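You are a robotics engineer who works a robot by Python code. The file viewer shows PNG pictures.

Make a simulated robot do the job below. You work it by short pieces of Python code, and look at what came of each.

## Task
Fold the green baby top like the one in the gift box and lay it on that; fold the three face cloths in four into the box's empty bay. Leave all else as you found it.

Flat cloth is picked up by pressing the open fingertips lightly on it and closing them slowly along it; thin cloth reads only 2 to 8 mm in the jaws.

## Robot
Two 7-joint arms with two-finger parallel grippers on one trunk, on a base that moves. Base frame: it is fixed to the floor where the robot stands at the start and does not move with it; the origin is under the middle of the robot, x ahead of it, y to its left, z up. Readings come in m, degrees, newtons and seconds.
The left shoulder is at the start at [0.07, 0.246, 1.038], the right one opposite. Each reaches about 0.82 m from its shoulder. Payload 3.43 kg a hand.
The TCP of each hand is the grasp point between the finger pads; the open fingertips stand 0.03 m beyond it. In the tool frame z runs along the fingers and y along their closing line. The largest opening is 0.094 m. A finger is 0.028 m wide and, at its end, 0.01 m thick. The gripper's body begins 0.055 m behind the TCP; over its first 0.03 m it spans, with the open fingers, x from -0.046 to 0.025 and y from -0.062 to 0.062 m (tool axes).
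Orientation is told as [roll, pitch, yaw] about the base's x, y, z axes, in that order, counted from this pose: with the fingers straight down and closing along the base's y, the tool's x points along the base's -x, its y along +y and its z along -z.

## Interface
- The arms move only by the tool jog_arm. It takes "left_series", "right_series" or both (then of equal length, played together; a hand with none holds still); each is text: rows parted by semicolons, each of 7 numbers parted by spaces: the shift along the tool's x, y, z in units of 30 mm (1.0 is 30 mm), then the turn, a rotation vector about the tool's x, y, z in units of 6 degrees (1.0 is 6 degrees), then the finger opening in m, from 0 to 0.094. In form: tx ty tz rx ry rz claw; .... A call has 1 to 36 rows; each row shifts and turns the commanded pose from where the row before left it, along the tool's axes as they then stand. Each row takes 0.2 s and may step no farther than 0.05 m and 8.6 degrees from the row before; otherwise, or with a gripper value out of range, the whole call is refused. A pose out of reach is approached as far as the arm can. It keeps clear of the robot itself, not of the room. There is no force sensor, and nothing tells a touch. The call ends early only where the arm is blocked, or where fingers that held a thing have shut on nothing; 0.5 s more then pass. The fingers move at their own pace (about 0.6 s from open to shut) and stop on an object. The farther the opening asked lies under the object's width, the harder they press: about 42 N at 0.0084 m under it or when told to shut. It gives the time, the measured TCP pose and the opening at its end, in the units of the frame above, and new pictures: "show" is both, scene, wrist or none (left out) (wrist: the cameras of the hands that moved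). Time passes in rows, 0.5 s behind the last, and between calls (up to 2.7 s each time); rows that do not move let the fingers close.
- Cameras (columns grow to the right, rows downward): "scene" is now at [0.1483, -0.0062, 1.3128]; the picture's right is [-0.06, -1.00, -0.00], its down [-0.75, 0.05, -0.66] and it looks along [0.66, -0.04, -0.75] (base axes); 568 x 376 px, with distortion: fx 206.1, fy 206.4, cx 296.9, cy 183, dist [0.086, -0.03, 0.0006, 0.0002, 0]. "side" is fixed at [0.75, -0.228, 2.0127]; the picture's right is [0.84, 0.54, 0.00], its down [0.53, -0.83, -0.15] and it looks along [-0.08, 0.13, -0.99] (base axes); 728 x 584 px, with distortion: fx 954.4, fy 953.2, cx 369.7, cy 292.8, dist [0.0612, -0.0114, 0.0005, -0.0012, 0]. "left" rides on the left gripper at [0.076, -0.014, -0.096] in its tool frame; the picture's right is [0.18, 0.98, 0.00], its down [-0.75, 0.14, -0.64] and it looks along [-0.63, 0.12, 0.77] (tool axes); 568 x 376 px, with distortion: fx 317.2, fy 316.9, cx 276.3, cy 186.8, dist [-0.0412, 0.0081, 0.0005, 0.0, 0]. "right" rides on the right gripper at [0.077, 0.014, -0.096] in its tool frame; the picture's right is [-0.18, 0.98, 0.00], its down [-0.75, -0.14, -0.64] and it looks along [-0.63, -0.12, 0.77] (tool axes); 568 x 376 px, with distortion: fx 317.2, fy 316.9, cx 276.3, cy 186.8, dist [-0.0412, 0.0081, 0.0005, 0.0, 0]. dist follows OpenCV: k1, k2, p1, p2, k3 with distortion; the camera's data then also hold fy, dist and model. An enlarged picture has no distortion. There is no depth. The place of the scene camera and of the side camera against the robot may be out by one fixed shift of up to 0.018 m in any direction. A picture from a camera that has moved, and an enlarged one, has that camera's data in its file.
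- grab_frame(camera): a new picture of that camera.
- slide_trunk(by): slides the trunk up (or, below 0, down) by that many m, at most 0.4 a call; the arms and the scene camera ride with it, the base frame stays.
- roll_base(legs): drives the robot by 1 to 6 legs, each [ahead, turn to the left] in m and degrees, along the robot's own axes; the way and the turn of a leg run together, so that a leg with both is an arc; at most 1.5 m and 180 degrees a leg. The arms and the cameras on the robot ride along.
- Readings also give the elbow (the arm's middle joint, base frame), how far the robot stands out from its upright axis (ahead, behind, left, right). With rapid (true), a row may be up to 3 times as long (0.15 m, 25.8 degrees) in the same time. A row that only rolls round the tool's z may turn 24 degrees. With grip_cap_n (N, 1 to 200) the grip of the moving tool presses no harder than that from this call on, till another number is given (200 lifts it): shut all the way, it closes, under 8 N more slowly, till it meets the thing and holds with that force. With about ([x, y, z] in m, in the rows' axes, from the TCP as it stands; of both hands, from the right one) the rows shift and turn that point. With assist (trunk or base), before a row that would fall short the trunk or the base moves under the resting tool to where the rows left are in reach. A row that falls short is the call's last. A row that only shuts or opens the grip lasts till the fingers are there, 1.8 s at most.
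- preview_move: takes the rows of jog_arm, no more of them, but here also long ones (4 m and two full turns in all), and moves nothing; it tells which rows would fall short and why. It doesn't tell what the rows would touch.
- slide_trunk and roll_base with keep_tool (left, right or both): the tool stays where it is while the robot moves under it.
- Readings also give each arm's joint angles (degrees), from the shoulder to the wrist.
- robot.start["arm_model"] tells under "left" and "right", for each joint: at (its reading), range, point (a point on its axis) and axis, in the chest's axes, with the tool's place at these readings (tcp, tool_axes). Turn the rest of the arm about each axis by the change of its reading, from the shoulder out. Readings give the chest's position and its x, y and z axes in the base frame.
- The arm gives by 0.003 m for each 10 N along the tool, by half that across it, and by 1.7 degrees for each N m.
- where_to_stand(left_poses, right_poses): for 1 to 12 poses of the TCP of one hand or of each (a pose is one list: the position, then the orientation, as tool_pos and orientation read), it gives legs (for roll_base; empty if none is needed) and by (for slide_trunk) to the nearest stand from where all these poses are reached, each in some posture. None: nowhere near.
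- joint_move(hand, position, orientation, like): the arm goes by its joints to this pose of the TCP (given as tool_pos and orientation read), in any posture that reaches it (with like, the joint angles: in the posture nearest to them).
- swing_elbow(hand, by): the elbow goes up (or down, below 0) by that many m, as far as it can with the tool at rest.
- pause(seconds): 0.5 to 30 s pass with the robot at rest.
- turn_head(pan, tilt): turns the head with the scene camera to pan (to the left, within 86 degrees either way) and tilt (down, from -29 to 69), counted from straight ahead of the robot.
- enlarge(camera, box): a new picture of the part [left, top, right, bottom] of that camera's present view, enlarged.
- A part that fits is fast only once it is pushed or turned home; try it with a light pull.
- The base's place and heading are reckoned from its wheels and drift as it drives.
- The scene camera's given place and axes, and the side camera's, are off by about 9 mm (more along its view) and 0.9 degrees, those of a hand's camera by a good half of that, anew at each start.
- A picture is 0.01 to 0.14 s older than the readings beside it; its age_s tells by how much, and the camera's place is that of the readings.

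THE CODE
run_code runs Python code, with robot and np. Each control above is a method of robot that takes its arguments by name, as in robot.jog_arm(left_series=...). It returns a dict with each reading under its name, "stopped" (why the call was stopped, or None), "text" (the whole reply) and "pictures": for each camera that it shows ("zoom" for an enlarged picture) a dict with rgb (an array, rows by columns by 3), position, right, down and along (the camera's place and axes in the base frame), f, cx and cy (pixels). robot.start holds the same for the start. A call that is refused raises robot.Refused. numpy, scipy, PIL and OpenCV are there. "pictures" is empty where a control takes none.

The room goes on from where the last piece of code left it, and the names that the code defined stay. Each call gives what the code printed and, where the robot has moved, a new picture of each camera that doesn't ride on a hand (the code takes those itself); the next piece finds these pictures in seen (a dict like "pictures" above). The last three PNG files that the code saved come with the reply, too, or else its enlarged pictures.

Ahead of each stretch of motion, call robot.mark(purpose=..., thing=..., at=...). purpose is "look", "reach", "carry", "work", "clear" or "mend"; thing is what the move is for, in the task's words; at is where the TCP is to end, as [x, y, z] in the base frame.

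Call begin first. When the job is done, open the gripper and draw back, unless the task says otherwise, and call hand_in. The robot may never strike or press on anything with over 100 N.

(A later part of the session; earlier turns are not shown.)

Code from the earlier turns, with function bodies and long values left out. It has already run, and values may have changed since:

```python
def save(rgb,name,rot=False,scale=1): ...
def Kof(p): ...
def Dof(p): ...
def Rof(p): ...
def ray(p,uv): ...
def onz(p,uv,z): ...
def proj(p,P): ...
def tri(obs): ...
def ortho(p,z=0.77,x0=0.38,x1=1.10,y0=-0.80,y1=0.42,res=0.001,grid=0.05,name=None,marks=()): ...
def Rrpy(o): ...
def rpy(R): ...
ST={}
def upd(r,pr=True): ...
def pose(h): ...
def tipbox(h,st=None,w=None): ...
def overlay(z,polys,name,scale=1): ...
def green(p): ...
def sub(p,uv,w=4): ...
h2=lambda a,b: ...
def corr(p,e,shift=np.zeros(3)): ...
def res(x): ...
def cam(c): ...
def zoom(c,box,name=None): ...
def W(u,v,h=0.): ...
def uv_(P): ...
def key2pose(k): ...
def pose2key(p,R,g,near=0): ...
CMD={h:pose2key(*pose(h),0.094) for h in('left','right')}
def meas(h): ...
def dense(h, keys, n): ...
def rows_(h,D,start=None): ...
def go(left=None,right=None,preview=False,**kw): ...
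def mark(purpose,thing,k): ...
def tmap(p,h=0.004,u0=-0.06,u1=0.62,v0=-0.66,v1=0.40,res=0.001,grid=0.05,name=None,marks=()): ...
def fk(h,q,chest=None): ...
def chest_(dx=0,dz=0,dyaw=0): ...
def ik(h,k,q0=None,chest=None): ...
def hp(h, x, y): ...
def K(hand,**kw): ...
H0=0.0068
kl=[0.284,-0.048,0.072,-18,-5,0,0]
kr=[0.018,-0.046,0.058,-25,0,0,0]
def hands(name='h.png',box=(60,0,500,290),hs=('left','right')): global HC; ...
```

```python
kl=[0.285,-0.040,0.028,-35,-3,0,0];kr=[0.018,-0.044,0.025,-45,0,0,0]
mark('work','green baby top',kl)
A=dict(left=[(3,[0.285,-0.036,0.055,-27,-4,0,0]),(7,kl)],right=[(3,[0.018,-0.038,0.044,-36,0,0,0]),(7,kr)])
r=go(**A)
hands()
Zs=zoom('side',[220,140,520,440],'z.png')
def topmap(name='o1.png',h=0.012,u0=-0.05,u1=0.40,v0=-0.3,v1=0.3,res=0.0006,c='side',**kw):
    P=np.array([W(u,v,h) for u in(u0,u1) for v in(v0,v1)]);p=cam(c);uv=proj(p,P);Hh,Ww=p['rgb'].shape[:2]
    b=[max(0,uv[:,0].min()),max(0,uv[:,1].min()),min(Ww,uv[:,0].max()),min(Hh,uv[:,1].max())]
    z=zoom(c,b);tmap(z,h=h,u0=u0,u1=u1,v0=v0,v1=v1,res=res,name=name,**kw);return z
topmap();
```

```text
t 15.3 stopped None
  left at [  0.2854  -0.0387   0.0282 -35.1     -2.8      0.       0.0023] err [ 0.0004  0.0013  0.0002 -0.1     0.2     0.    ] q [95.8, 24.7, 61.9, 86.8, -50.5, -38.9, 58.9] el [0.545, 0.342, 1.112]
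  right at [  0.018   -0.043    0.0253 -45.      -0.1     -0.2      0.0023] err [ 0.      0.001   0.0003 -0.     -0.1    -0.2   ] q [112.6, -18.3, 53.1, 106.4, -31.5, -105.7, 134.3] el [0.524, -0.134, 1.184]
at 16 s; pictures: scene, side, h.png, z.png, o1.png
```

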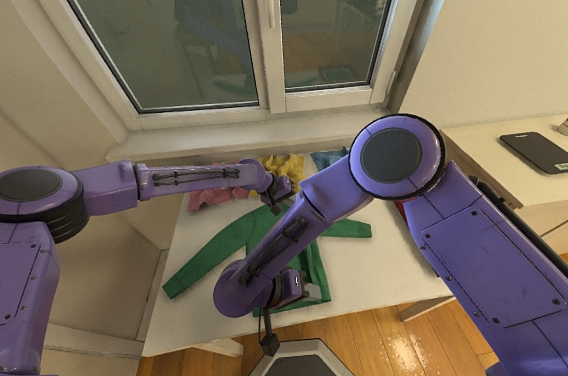

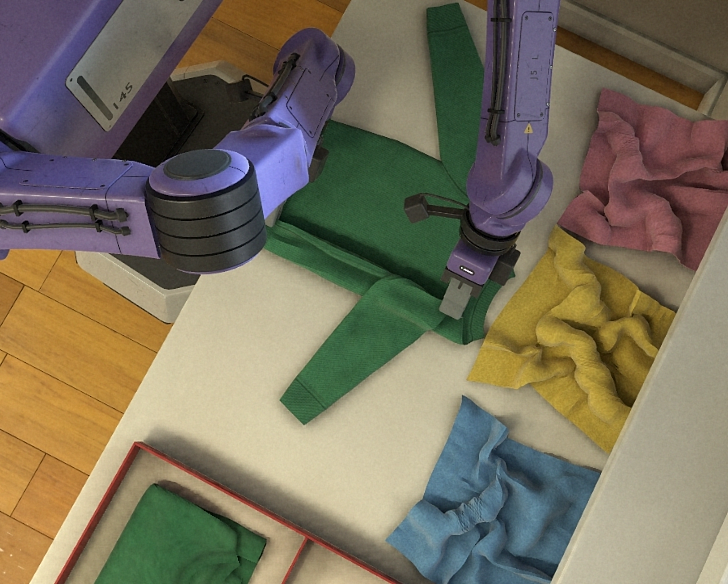

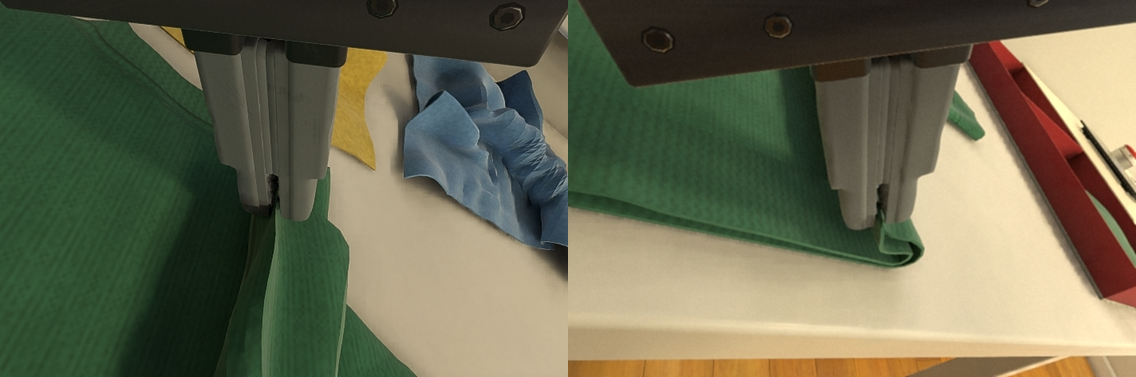

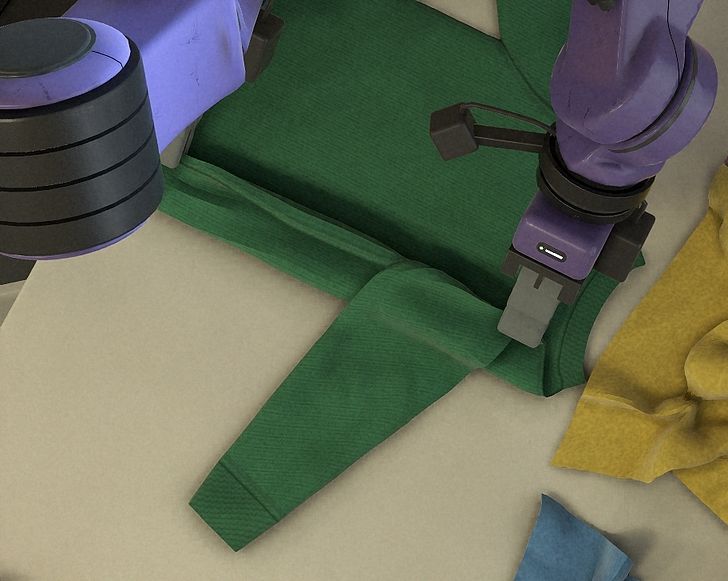

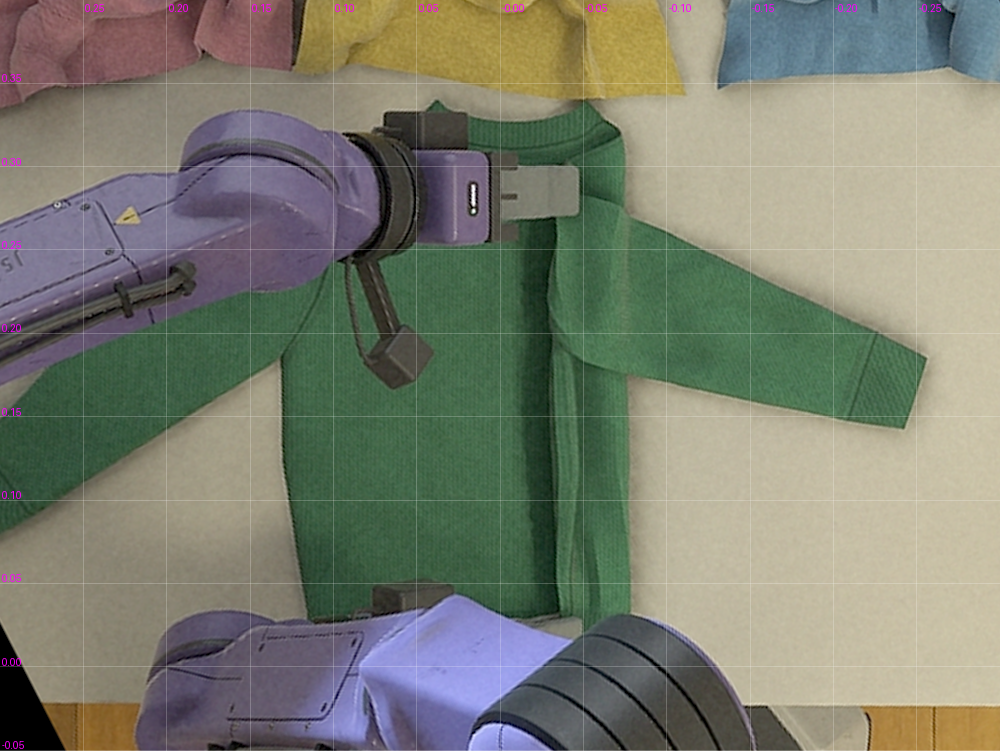

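```python
mark('work','green baby top',[0.018,-0.056,0.025,-45,0,0,0])
r=go(left=[(3,K('left',v=-0.055,h=0.027))],right=[(3,K('right',v=-0.056,h=0.026)),(4,K('right',v=-0.055,h=0.027,g=0.018)),(7,K('right',v=-0.028,h=0.045,g=0.018))])
hands()
kc=[0.168,-0.232,0.022,0,0,73,0.032]
go(right=[(3,[0.03,-0.04,0.085,-35,0,10,0.025]),(11,[0.15,-0.21,0.06,-5,0,62,0.032]),(14,kc)],preview=True)
```

```text
t 17.5 stopped None
  left at [  0.2848  -0.0537   0.027  -35.1     -2.8      0.1      0.0023] err [-0.0002  0.0013 -0.     -0.1     0.2     0.1   ] q [95.6, 22.1, 62.0, 85.1, -50.5, -38.6, 59.9] el [0.549, 0.33, 1.11]
  right at [  0.0176  -0.0273   0.0454 -44.8     -0.1     -0.2      0.0183] err [-0.0004  0.0007  0.0004  0.2    -0.1    -0.2   ] q [113.6, -18.0, 56.8, 105.3, -27.7, -110.5, 136.3] el [0.522, -0.134, 1.189]
right max step [0.036 8.614]
every row is in reach
at 18 s; pictures: scene, side, h.png
```

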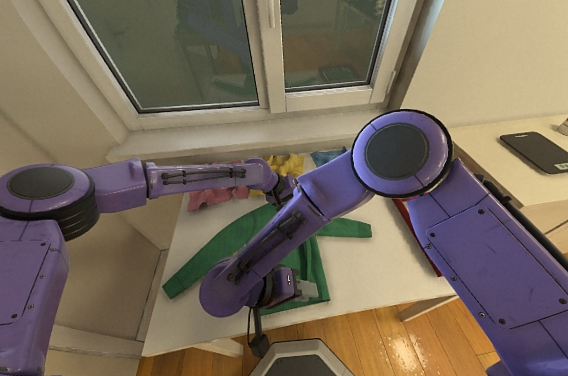

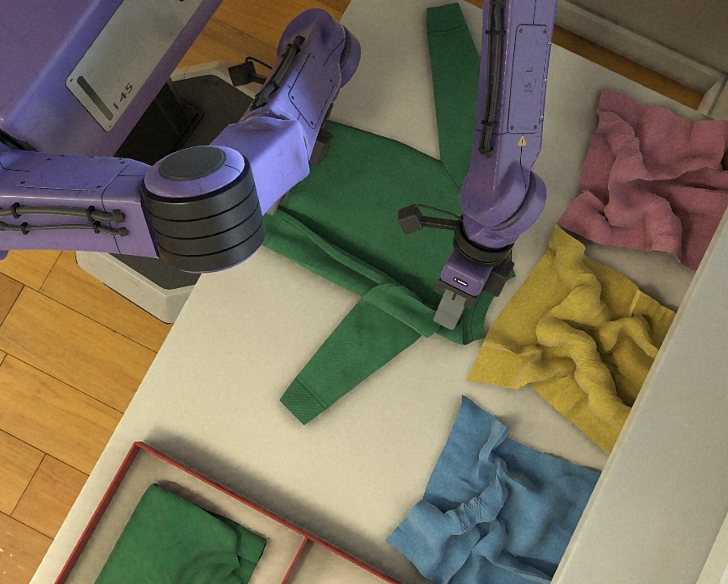

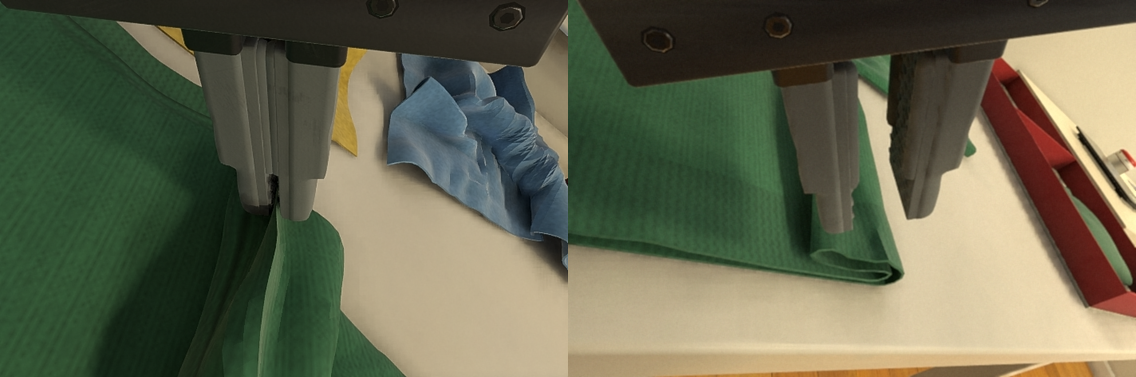

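```python
mark('reach','green baby top',kc)
r=go(right=[(3,[0.03,-0.04,0.085,-36,0,10,0.025]),(12,[0.15,-0.21,0.06,-5,0,63,0.032]),(15,kc)])
hands(hs=('right',))
topmap();
```

```text
t 21.0 stopped None
  right at [ 0.1683 -0.232   0.0217  0.1     0.2    73.1     0.0313] err [ 0.0003 -0.     -0.0003  0.1     0.2     0.1   ] q [90.1, 59.6, 75.3, 114.4, -68.8, -91.7, 4.0] el [0.441, -0.483, 1.087]
at 21 s; pictures: scene, side, h.png, o1.png
```

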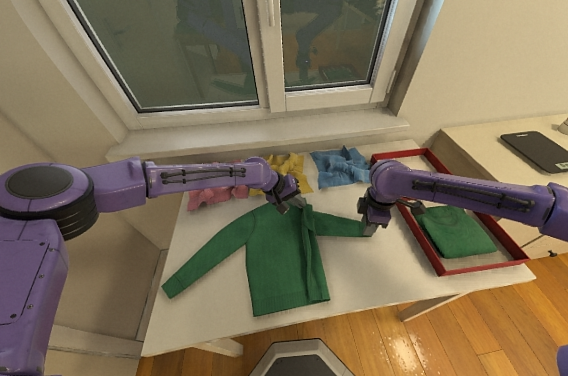

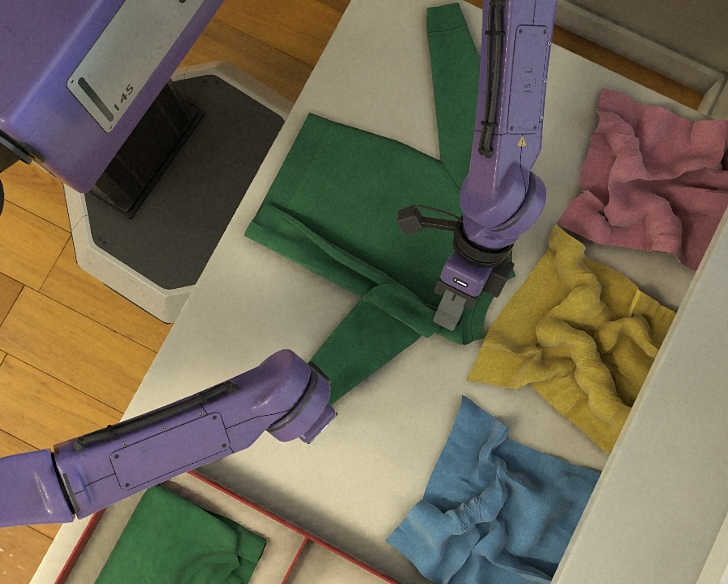

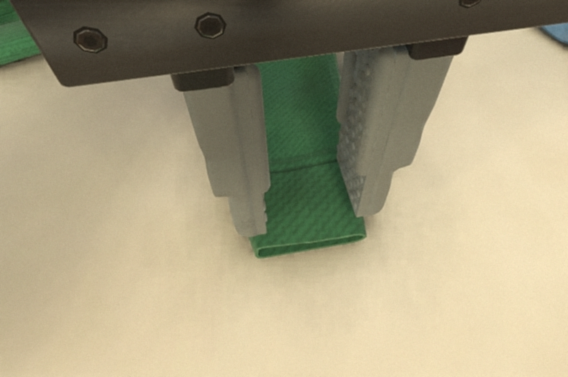

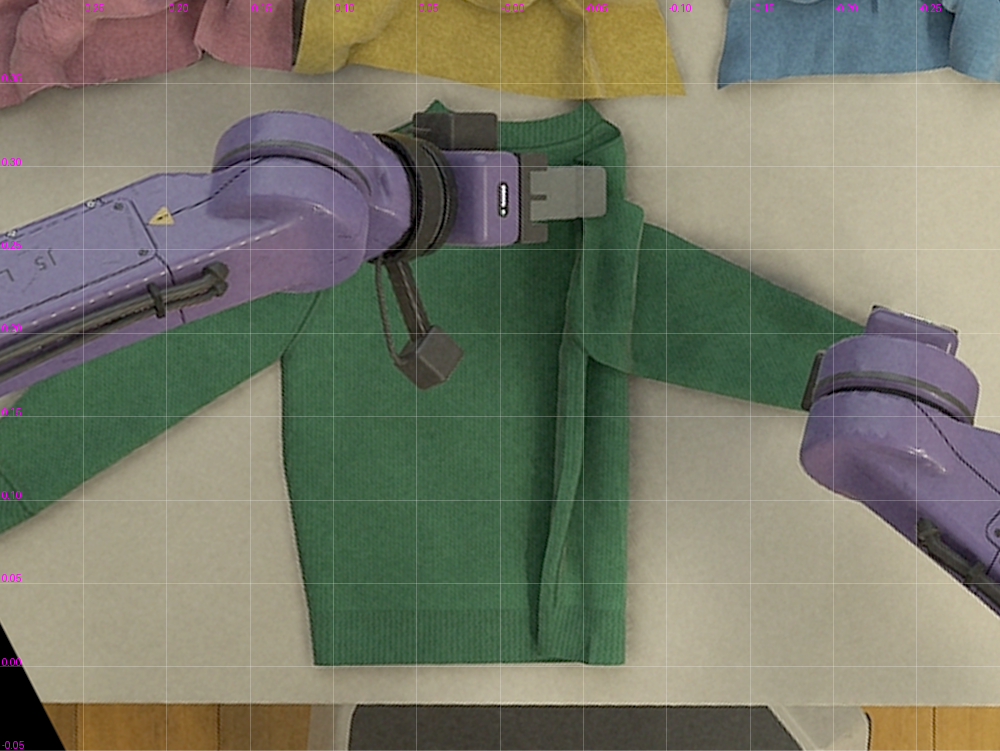

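```python
mark('reach','green baby top',K('right',h=H0))
r=go(right=[(3,K('right',h=H0-0.002)),(4,K('right',h=H0-0.002)),(9,K('right',h=H0-0.002,g=0.012)),(11,K('right',h=H0-0.002,g=0))])
hands('h0.png',hs=('right',))
if ST['right_gripper_width']>0.0012:
    ke=[0.036,-0.005,0.052,0,0,-6,0]
    mark('work','green baby top',ke)
    r=go(right=[(3,[0.145,-0.21,0.045,0,0,62,0]),(8,[0.064,-0.14,0.072,0,0,30,0]),(14,ke)],left=[(5,K('left')),(12,K('left',v=-0.042,h=0.028))])
    hands()
    topmap();
```

```text
t 23.6 stopped None
  right at [ 0.1682 -0.2313  0.0074 -0.1    -0.1    73.2     0.0035] err [ 0.0002  0.0007  0.0026 -0.1    -0.1     0.2   ] q [88.8, 59.2, 74.3, 113.7, -71.3, -89.1, 2.9] el [0.443, -0.481, 1.083]
t 27.0 stopped None
  left at [  0.2845  -0.0413   0.0286 -35.1     -2.7     -0.       0.0023] err [-0.0005  0.0007  0.0006 -0.1     0.3    -0.    ] q [95.1, 24.5, 62.6, 86.5, -51.3, -39.3, 59.5] el [0.545, 0.341, 1.111]
  right at [ 0.036  -0.0044  0.052  -0.1    -0.2    -5.9     0.0034] err [ 0.      0.0006  0.     -0.1    -0.2     0.1   ] q [100.2, 22.9, 70.9, 128.6, -67.1, -86.2, 129.8] el [0.545, -0.334, 1.139]
at 27 s; pictures: scene, side, h0.png, h.png, o1.png
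```

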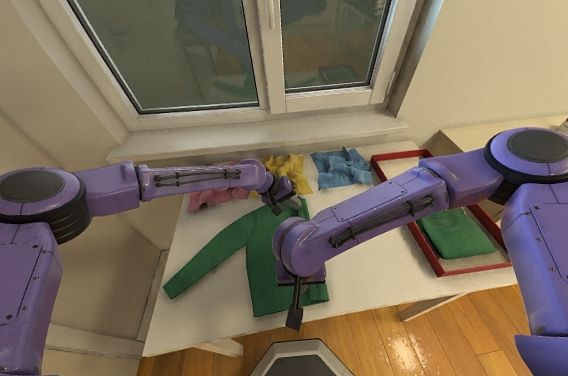

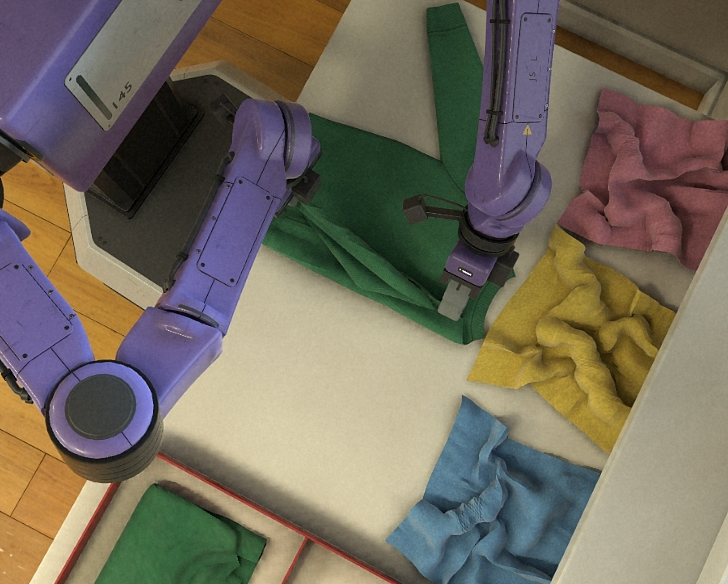

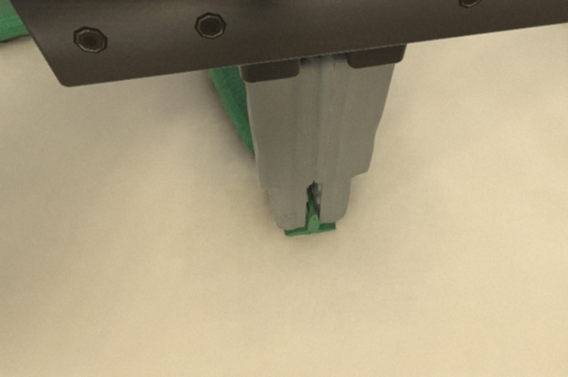

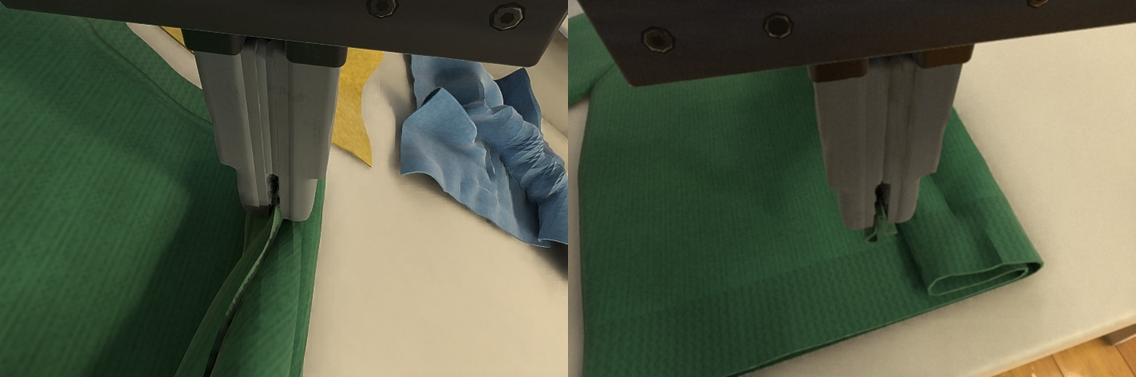

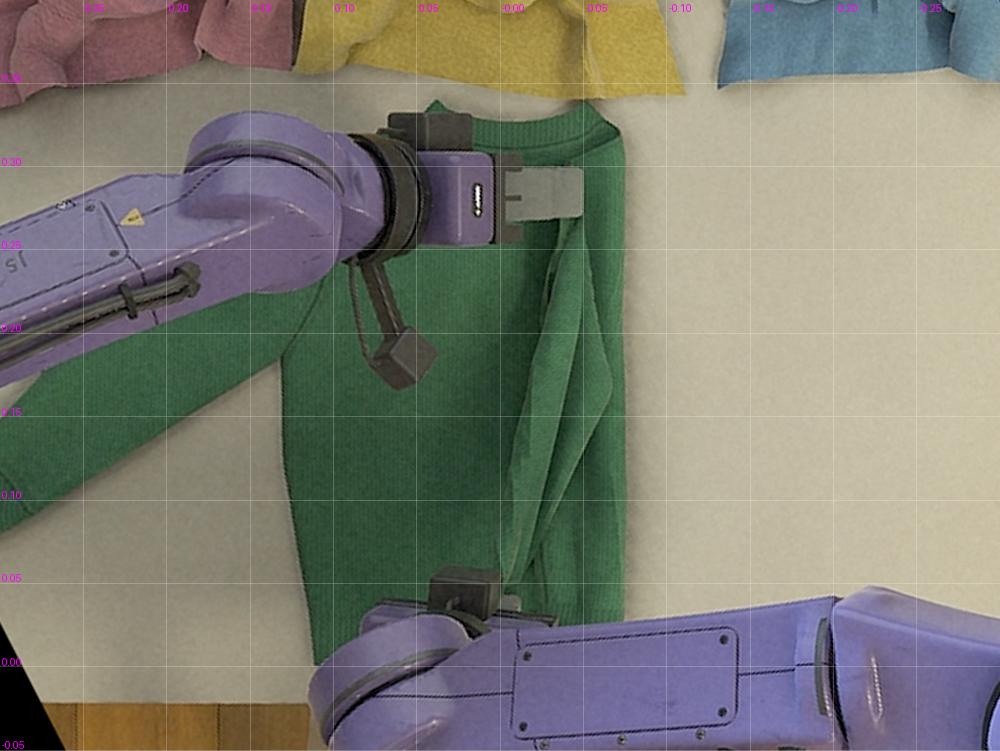

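```python
ke=[0.030,-0.008,0.022,-35,0,-6,0]
mark('work','green baby top',ke)
r=go(right=[(6,ke)],left=[(6,K('left',v=-0.036,h=0.024,r=-42))])
mark('clear','green baby top',[0.03,0.012,0.06,-25,0,-6,0.02])
r=go(right=[(1,K('right',g=0.018,dh=0.001)),(2,K('right',g=0.018,dv=0.003,dh=0.004)),(6,[0.045,0.012,0.075,-22,0,-4,0.025])],
     left=[(1,K('left',g=0.018,dh=0.001)),(2,K('left',g=0.018,dv=0.003,dh=0.004)),(6,[0.275,0.02,0.08,-30,0,0,0.025])])
hands()
topmap();
```

```text
t 28.7 stopped None
  left at [  0.2845  -0.035    0.0242 -41.9     -2.8      0.       0.0023] err [-0.0005  0.001   0.0002  0.1     0.2     0.    ] q [89.6, 29.8, 67.1, 87.9, -49.6, -36.0, 50.4] el [0.536, 0.365, 1.084]
  right at [  0.0302  -0.0073   0.0228 -34.7     -0.2     -6.       0.0034] err [ 0.0002  0.0007  0.0008  0.3    -0.2     0.    ] q [105.6, -10.5, 59.6, 104.0, -37.1, -107.0, 138.6] el [0.544, -0.169, 1.158]
t 30.5 stopped None
  left at [  0.2749   0.0208   0.0803 -30.1      0.       0.2      0.0254] err [-0.0001  0.0008  0.0003 -0.1     0.      0.2   ] q [105.0, 33.7, 61.1, 95.2, -45.4, -50.8, 64.1] el [0.521, 0.384, 1.151]
  right at [  0.0453   0.0121   0.0759 -22.      -0.2     -3.9      0.0254] err [ 0.0003  0.0001  0.0009 -0.     -0.2     0.1   ] q [108.7, 0.6, 69.4, 111.1, -41.0, -104.7, 134.6] el [0.548, -0.223, 1.181]
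at 31 s; pictures: scene, side, h.png, o1.png
```

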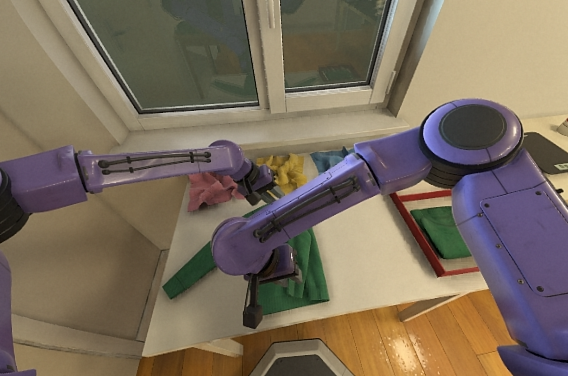

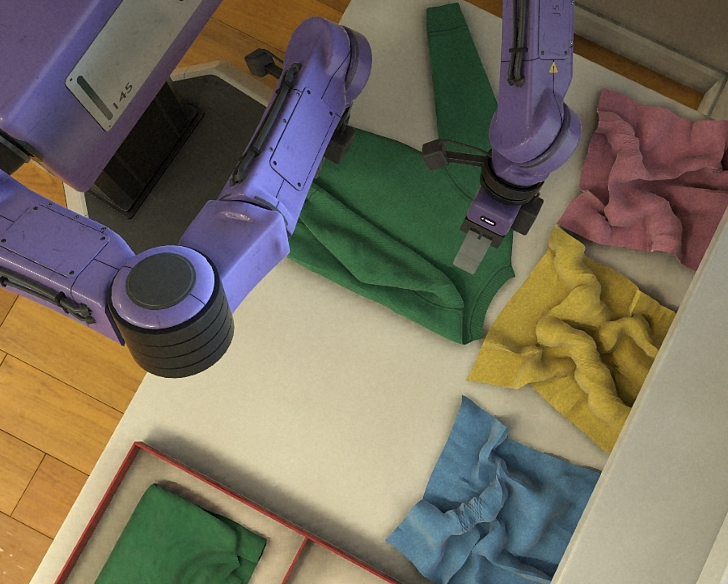

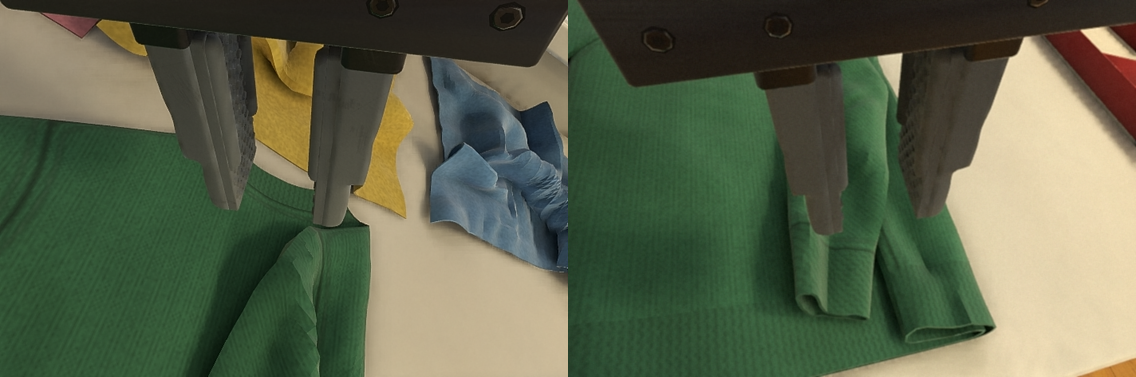

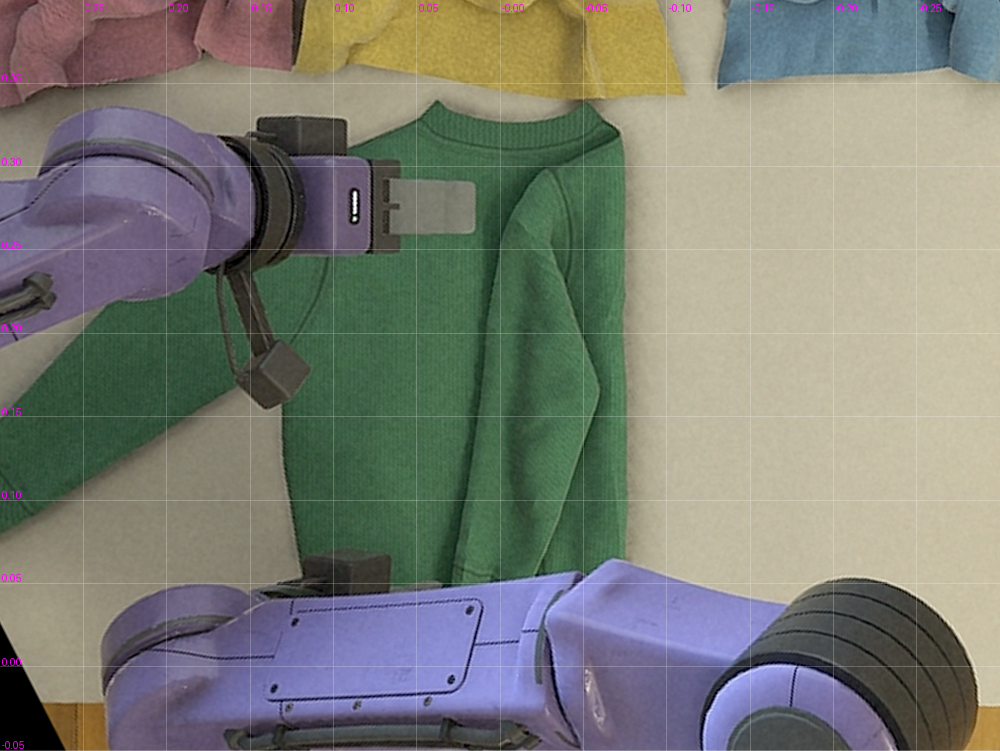

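```python
def spheres(h,q,chest=None):
    p,R,J=fk(h,q,chest);S=[]
    for a,b,rad in[(J[1],J[3],0.06),(J[3],J[5],0.048),(J[5],p-0.1*R[:,2],0.05)]:
        S+=[np.r_[a+(b-a)*t,rad] for t in np.linspace(0,1,7)]
    S.append(np.r_[J[3],0.07])
    for loc,rad in[((0,0.035,-0.075),0.03),((0,-0.035,-0.075),0.03),((-0.045,0,-0.08),0.022),((0.08,0,-0.1),0.028),((0,0,-0.03),0.024),((0,0,0.012),0.018)]: S.append(np.r_[p+R@np.array(loc),rad])
    return np.array(S)
def clear(left=None,right=None,step=2):
    Kk={'left':left,'right':right};n=max(k[-1][0] for k in Kk.values() if k)
    D={h:(dense(h,k,n) if k else np.tile(CMD[h],(n,1))) for h,k in Kk.items()};q={h:None for h in D};out=[]
    for i in list(range(step-1,n-1,step))+[n-1]:
        for h in D: q[h],e=ik(h,D[h][i],q[h])
        a,b=spheres('left',q['left']),spheres('right',q['right'])
        d=np.linalg.norm(a[:,None,:3]-b[None,:,:3],axis=2)-a[:,None,3]-b[None,:,3];out.append(round(float(d.min()),3))
    print('clearance',out)
kl=[0.018,0.109,0.016,0,0,0,0.028];kr=[0.277,0.140,0.018,0,-7,0,0.04]
A=dict(left=[(6,[0.235,0.19,0.10,-8,0,0,0.028]),(12,[0.075,0.195,0.07,0,2,0,0.028]),(17,[0.02,0.116,0.034,0,1,0,0.028]),(19,kl)],
 right=[(5,[0.085,-0.025,0.10,-6,0,0,0.035]),(11,[0.23,0.03,0.09,0,-6,0,0.04]),(16,[0.275,0.13,0.048,0,-7,0,0.04]),(19,kr)])
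clear(**A);go(**A,preview=True);
```

```text
clearance [0.085, 0.129, 0.139, 0.08, 0.072, 0.078, 0.05, 0.058, 0.071, 0.073]
left max step [0.037 4.582]
right max step [0.031 4.208]
left hand would fall short: row 14 (row 14: joint 4 at its end (1 is at the shoulder); short by 0.024 m and 0.0 degrees; the last pose is in reach with the trunk moved by 0.15 m; with assist the robot looks for a place from which the rows are in reach)
at 31 s; pictures: scene, side
```

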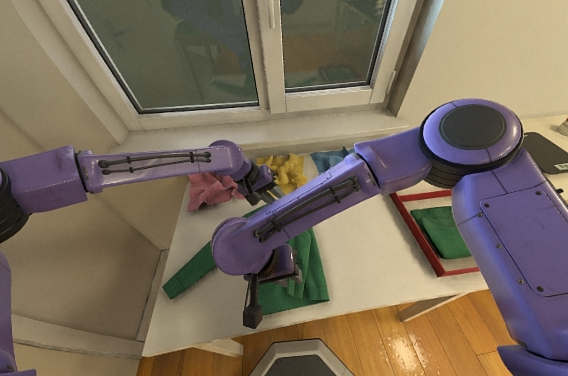

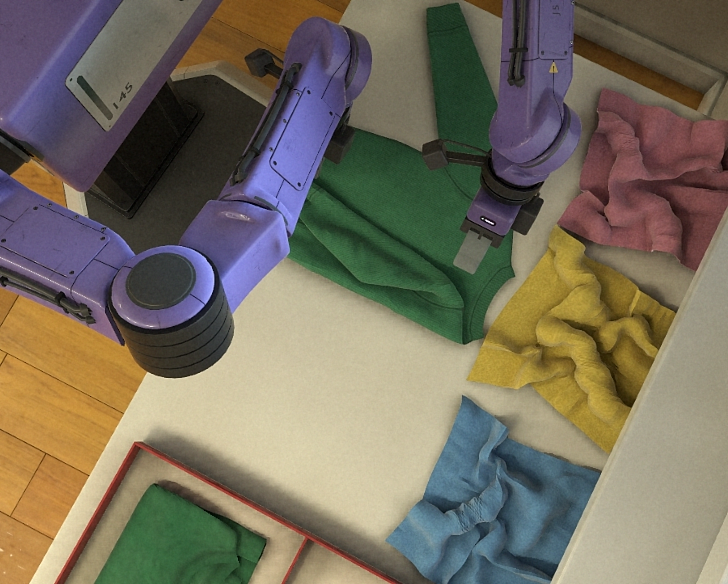

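```python
A['left']=[(6,[0.225,0.165,0.09,-8,4,0,0.028]),(12,[0.075,0.155,0.06,0,10,0,0.028]),(17,[0.02,0.112,0.03,0,4,0,0.028]),(19,kl)]
clear(**A);r=go(**A,preview=True)
if 'every row' in r['text']:
    mark('reach','green baby top',kl)
    r=go(**A);hands(box=(130,20,430,260));topmap()
```

```text
clearance [0.082, 0.113, 0.114, 0.054, 0.041, 0.039, 0.032, 0.054, 0.069, 0.073]
left max step [0.032 4.652]
right max step [0.031 4.208]
every row is in reach
t 35.0 stopped None
  left at [ 0.0178  0.1091  0.0166 -0.2     0.1    -0.      0.0283] err [-0.0002  0.0001  0.0006 -0.2     0.1    -0.    ] q [122.5, 22.1, 44.5, 141.2, -78.9, -55.1, 128.4] el [0.515, 0.335, 1.229]
  right at [ 0.2772  0.1404  0.0182  0.     -7.     -0.1     0.0394] err [ 0.0002  0.0004  0.0002  0.      0.     -0.1   ] q [84.3, -14.6, 78.6, 52.5, -68.1, -90.0, 89.9] el [0.541, -0.146, 1.066]
at 35 s; pictures: scene, side, h.png, o1.png
```

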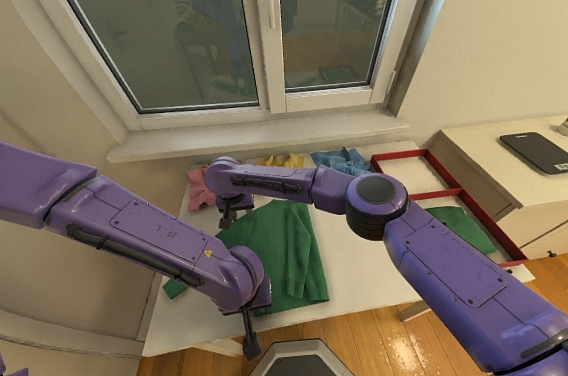

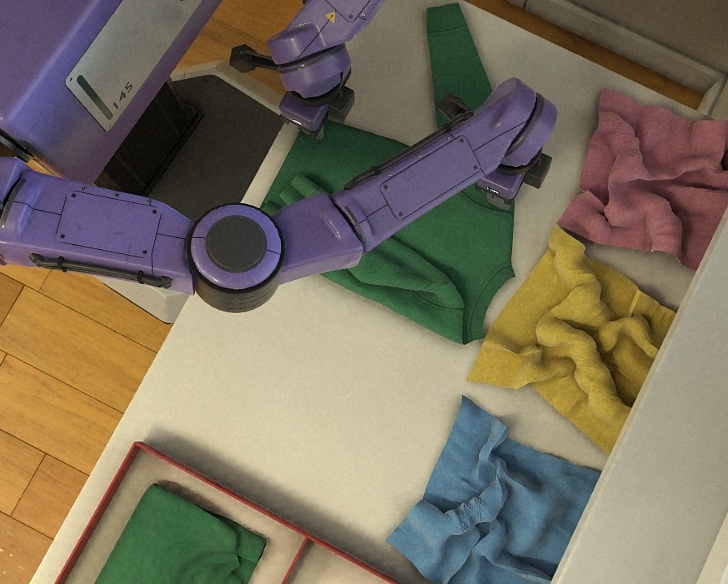

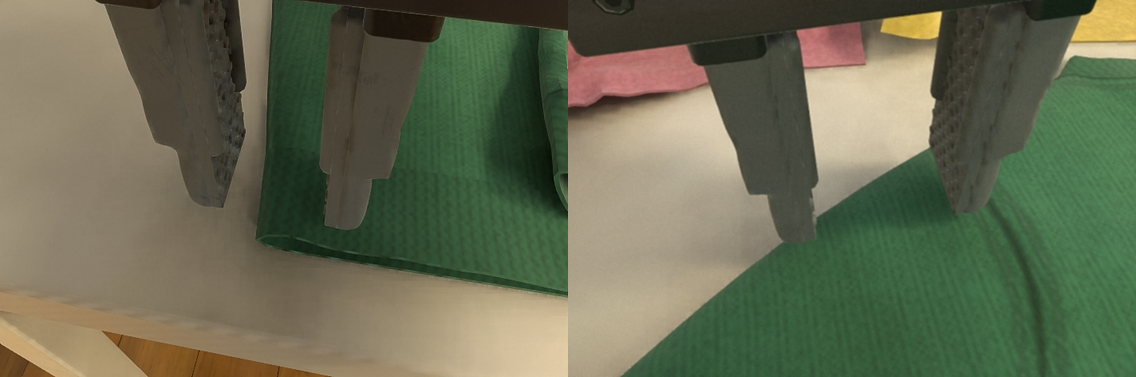

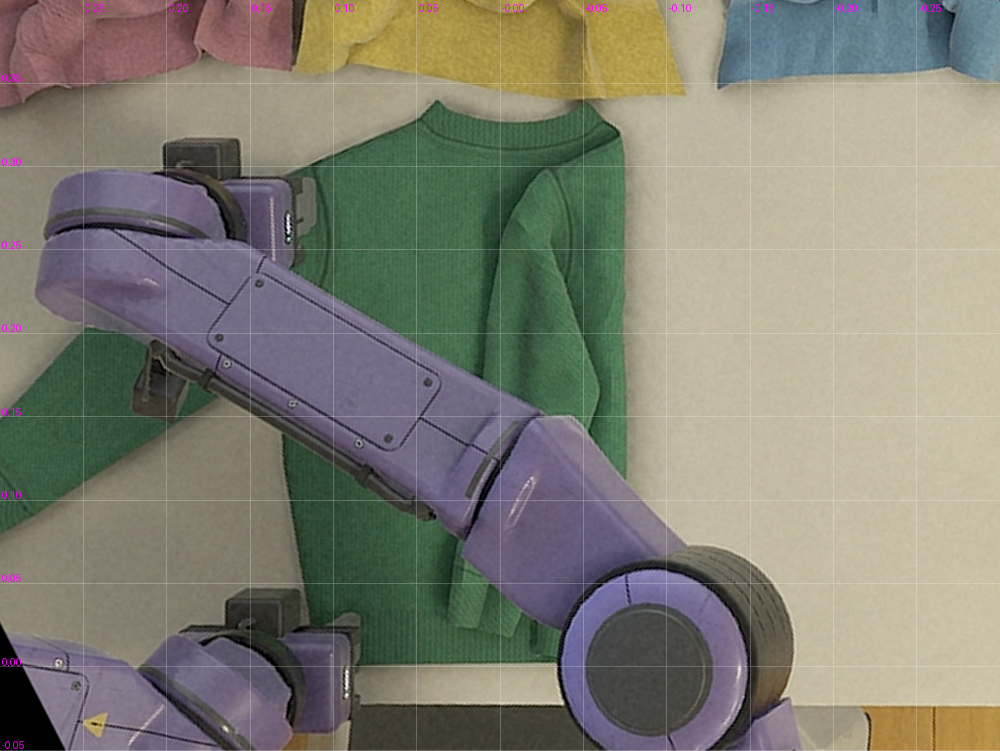

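```python
mark('reach','green baby top',K('left',h=H0,dv=-0.011))
hl=H0-0.002;hr=H0+0.0017-0.002
r=go(left=[(3,K('left',h=hl)),(4,K('left',h=hl)),(9,K('left',h=hl,dv=-0.008,g=0.012)),(11,K('left',h=hl,dv=-0.011,g=0))],
     right=[(3,K('right',h=hr)),(4,K('right',h=hr)),(9,K('right',h=hr,dv=-0.014,g=0.012)),(11,K('right',h=hr,dv=-0.017,g=0))])
hands(box=(130,20,430,260));topmap();
```

```text
t 37.8 stopped None
  left at [ 0.0175  0.0996  0.0072 -0.1    -0.     -0.1     0.0023] err [-0.0005  0.0016  0.0024 -0.1    -0.     -0.1   ] q [120.1, 19.7, 45.4, 139.2, -80.1, -55.3, 130.2] el [0.523, 0.323, 1.22]
  right at [ 0.2761  0.1246  0.0087  0.2    -7.1    -0.      0.0029] err [-0.0009  0.0016  0.0022  0.2    -0.1    -0.    ] q [84.6, -11.1, 77.1, 56.8, -68.6, -87.8, 89.9] el [0.547, -0.163, 1.065]
at 38 s; pictures: scene, side, h.png, o1.png
```

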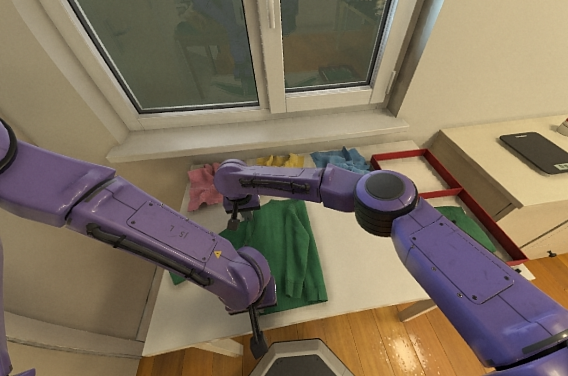

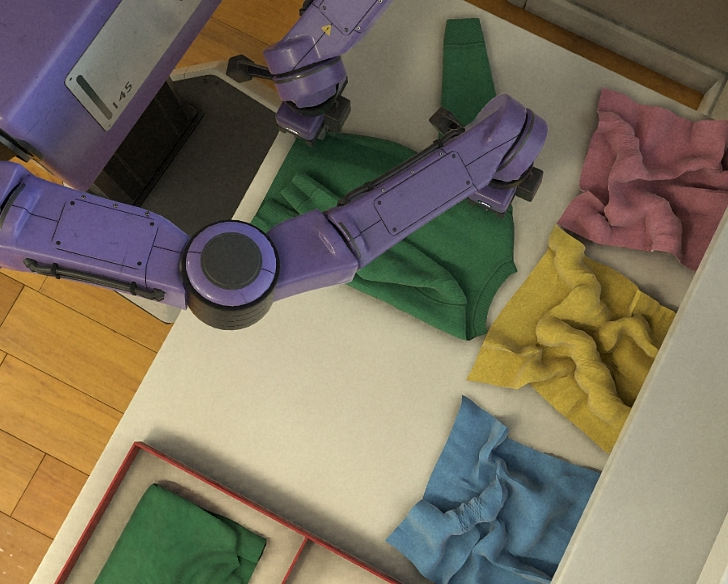

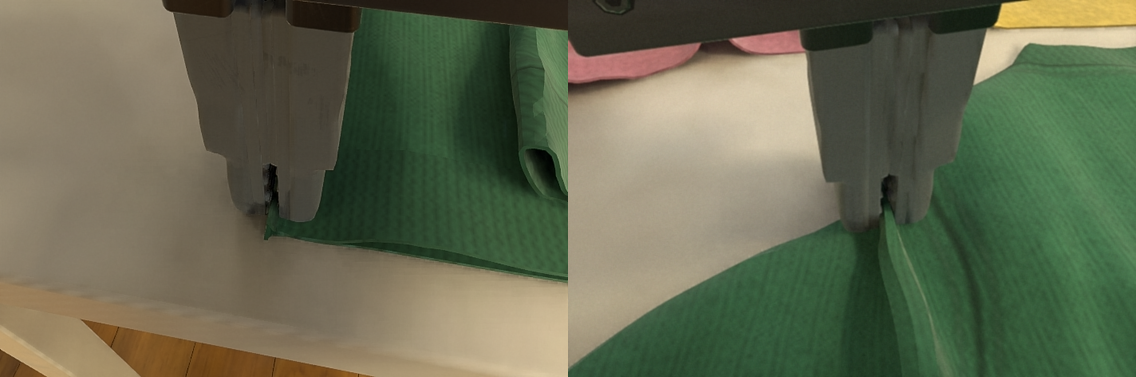

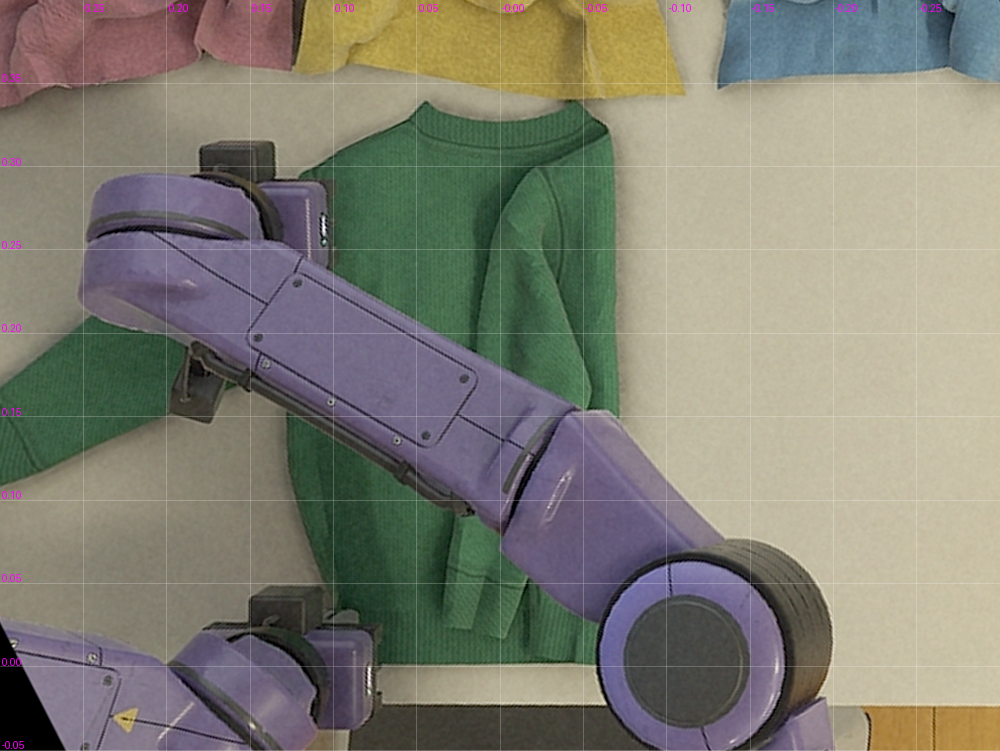

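```python
kl=[0.018,0.061,0.040,28,0,0,0];kr=[0.279,0.062,0.056,18,-5,0,0]
mark('work','green baby top',kr)
r=go(left=[(3,[0.018,0.091,0.024,8,0,0,0]),(8,kl)],right=[(3,[0.277,0.111,0.032,4,-6,0,0]),(8,kr)])
hands();topmap();
```

```text
t 39.9 stopped None
  left at [ 0.018   0.0612  0.0407 28.      0.1     0.1     0.0023] err [0.     0.0002 0.0007 0.     0.1    0.1   ] q [122.4, -8.3, 55.3, 116.1, -35.5, -83.5, 129.3] el [0.519, 0.179, 1.235]
  right at [ 0.2789  0.0623  0.057  18.     -5.      0.      0.0029] err [-0.0001  0.0003  0.001  -0.     -0.      0.    ] q [84.0, 14.3, 86.9, 79.9, -67.7, -78.5, 80.5] el [0.556, -0.29, 1.066]
at 40 s; pictures: scene, side, h.png, o1.png
```

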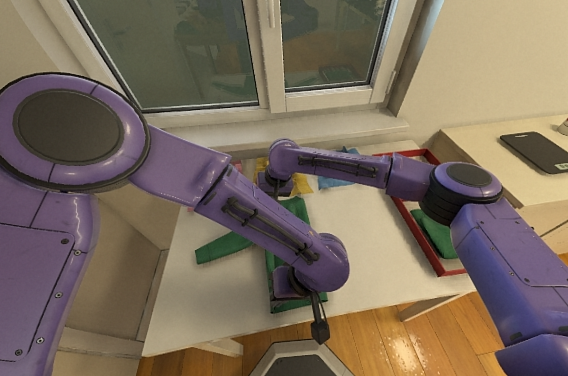

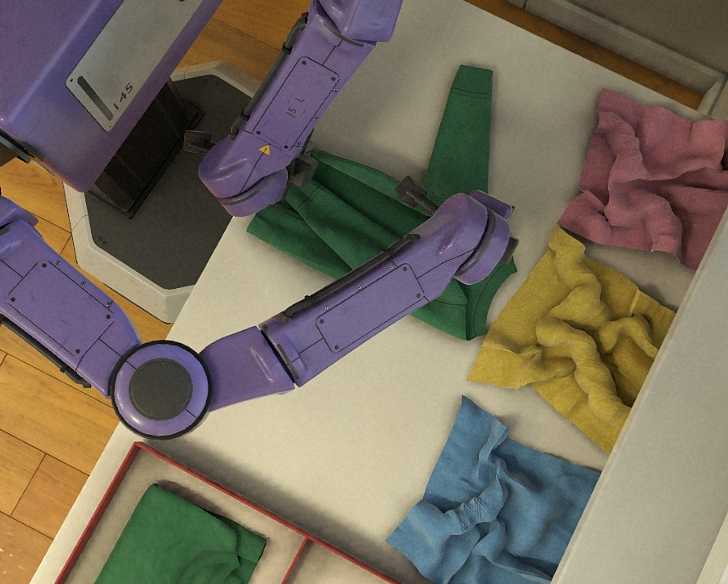

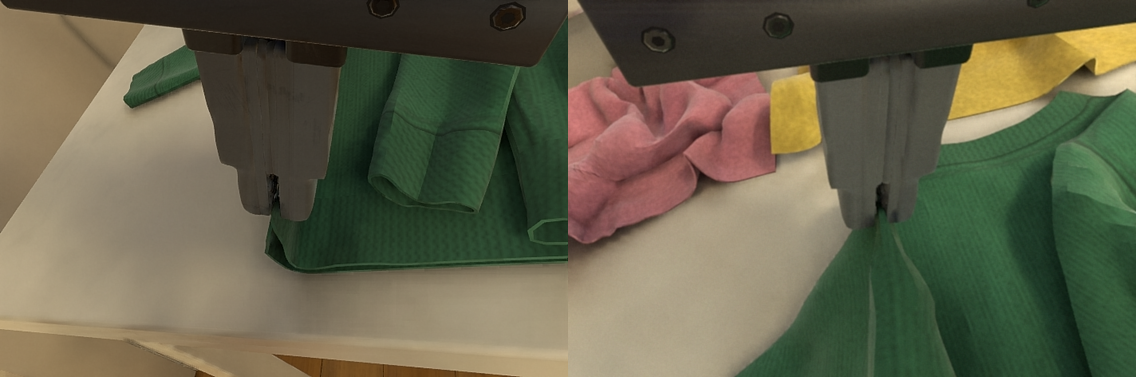

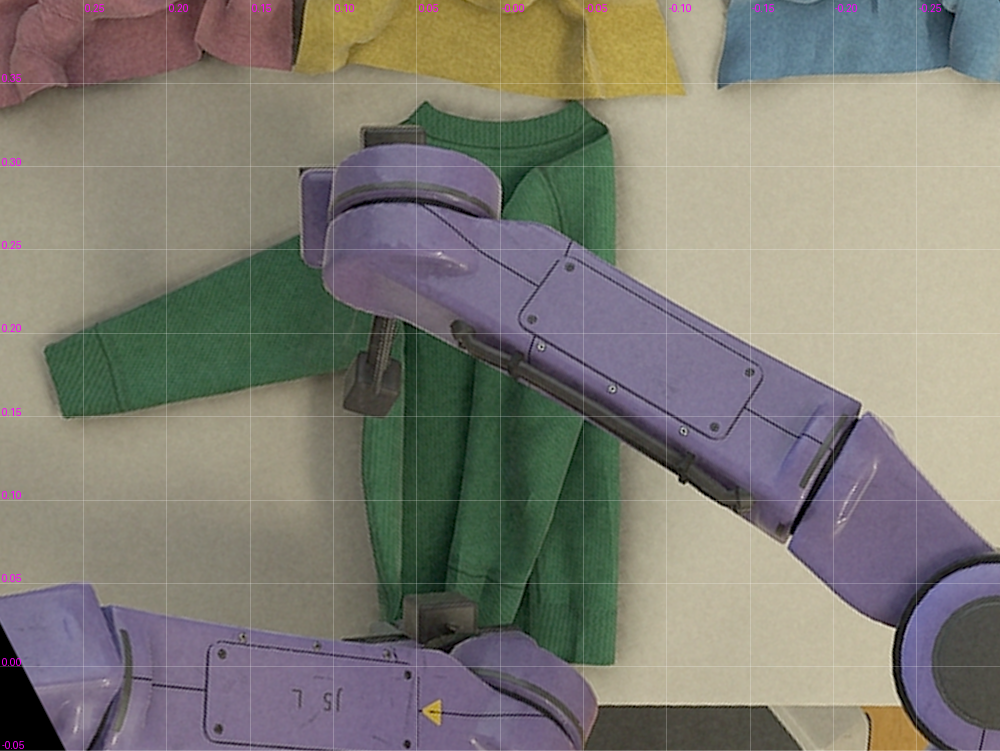

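```python
kl=[0.018,0.053,0.023,45,0,0,0];kr=[0.279,0.050,0.028,35,-3,0,0]
mark('work','green baby top',kr)
r=go(left=[(3,[0.018,0.053,0.034,38,0,0,0]),(6,kl)],right=[(3,[0.279,0.051,0.045,27,-4,0,0]),(6,kr)])
hands();topmap();
```

```text
t 41.7 stopped None
  left at [ 0.0174  0.0532  0.023  45.     -0.1    -0.      0.0023] err [-0.0006  0.0002 -0.      0.     -0.1    -0.    ] q [112.7, -21.6, 51.9, 99.4, -22.4, -104.5, 136.4] el [0.518, 0.117, 1.181]
  right at [ 0.2786  0.0498  0.029  35.     -3.     -0.1     0.0029] err [-0.0004 -0.0002  0.001   0.      0.     -0.1   ] q [72.4, 23.4, 93.7, 81.4, -65.5, -65.5, 61.8] el [0.535, -0.335, 1.015]
at 42 s; pictures: scene, side, h.png, o1.png
```

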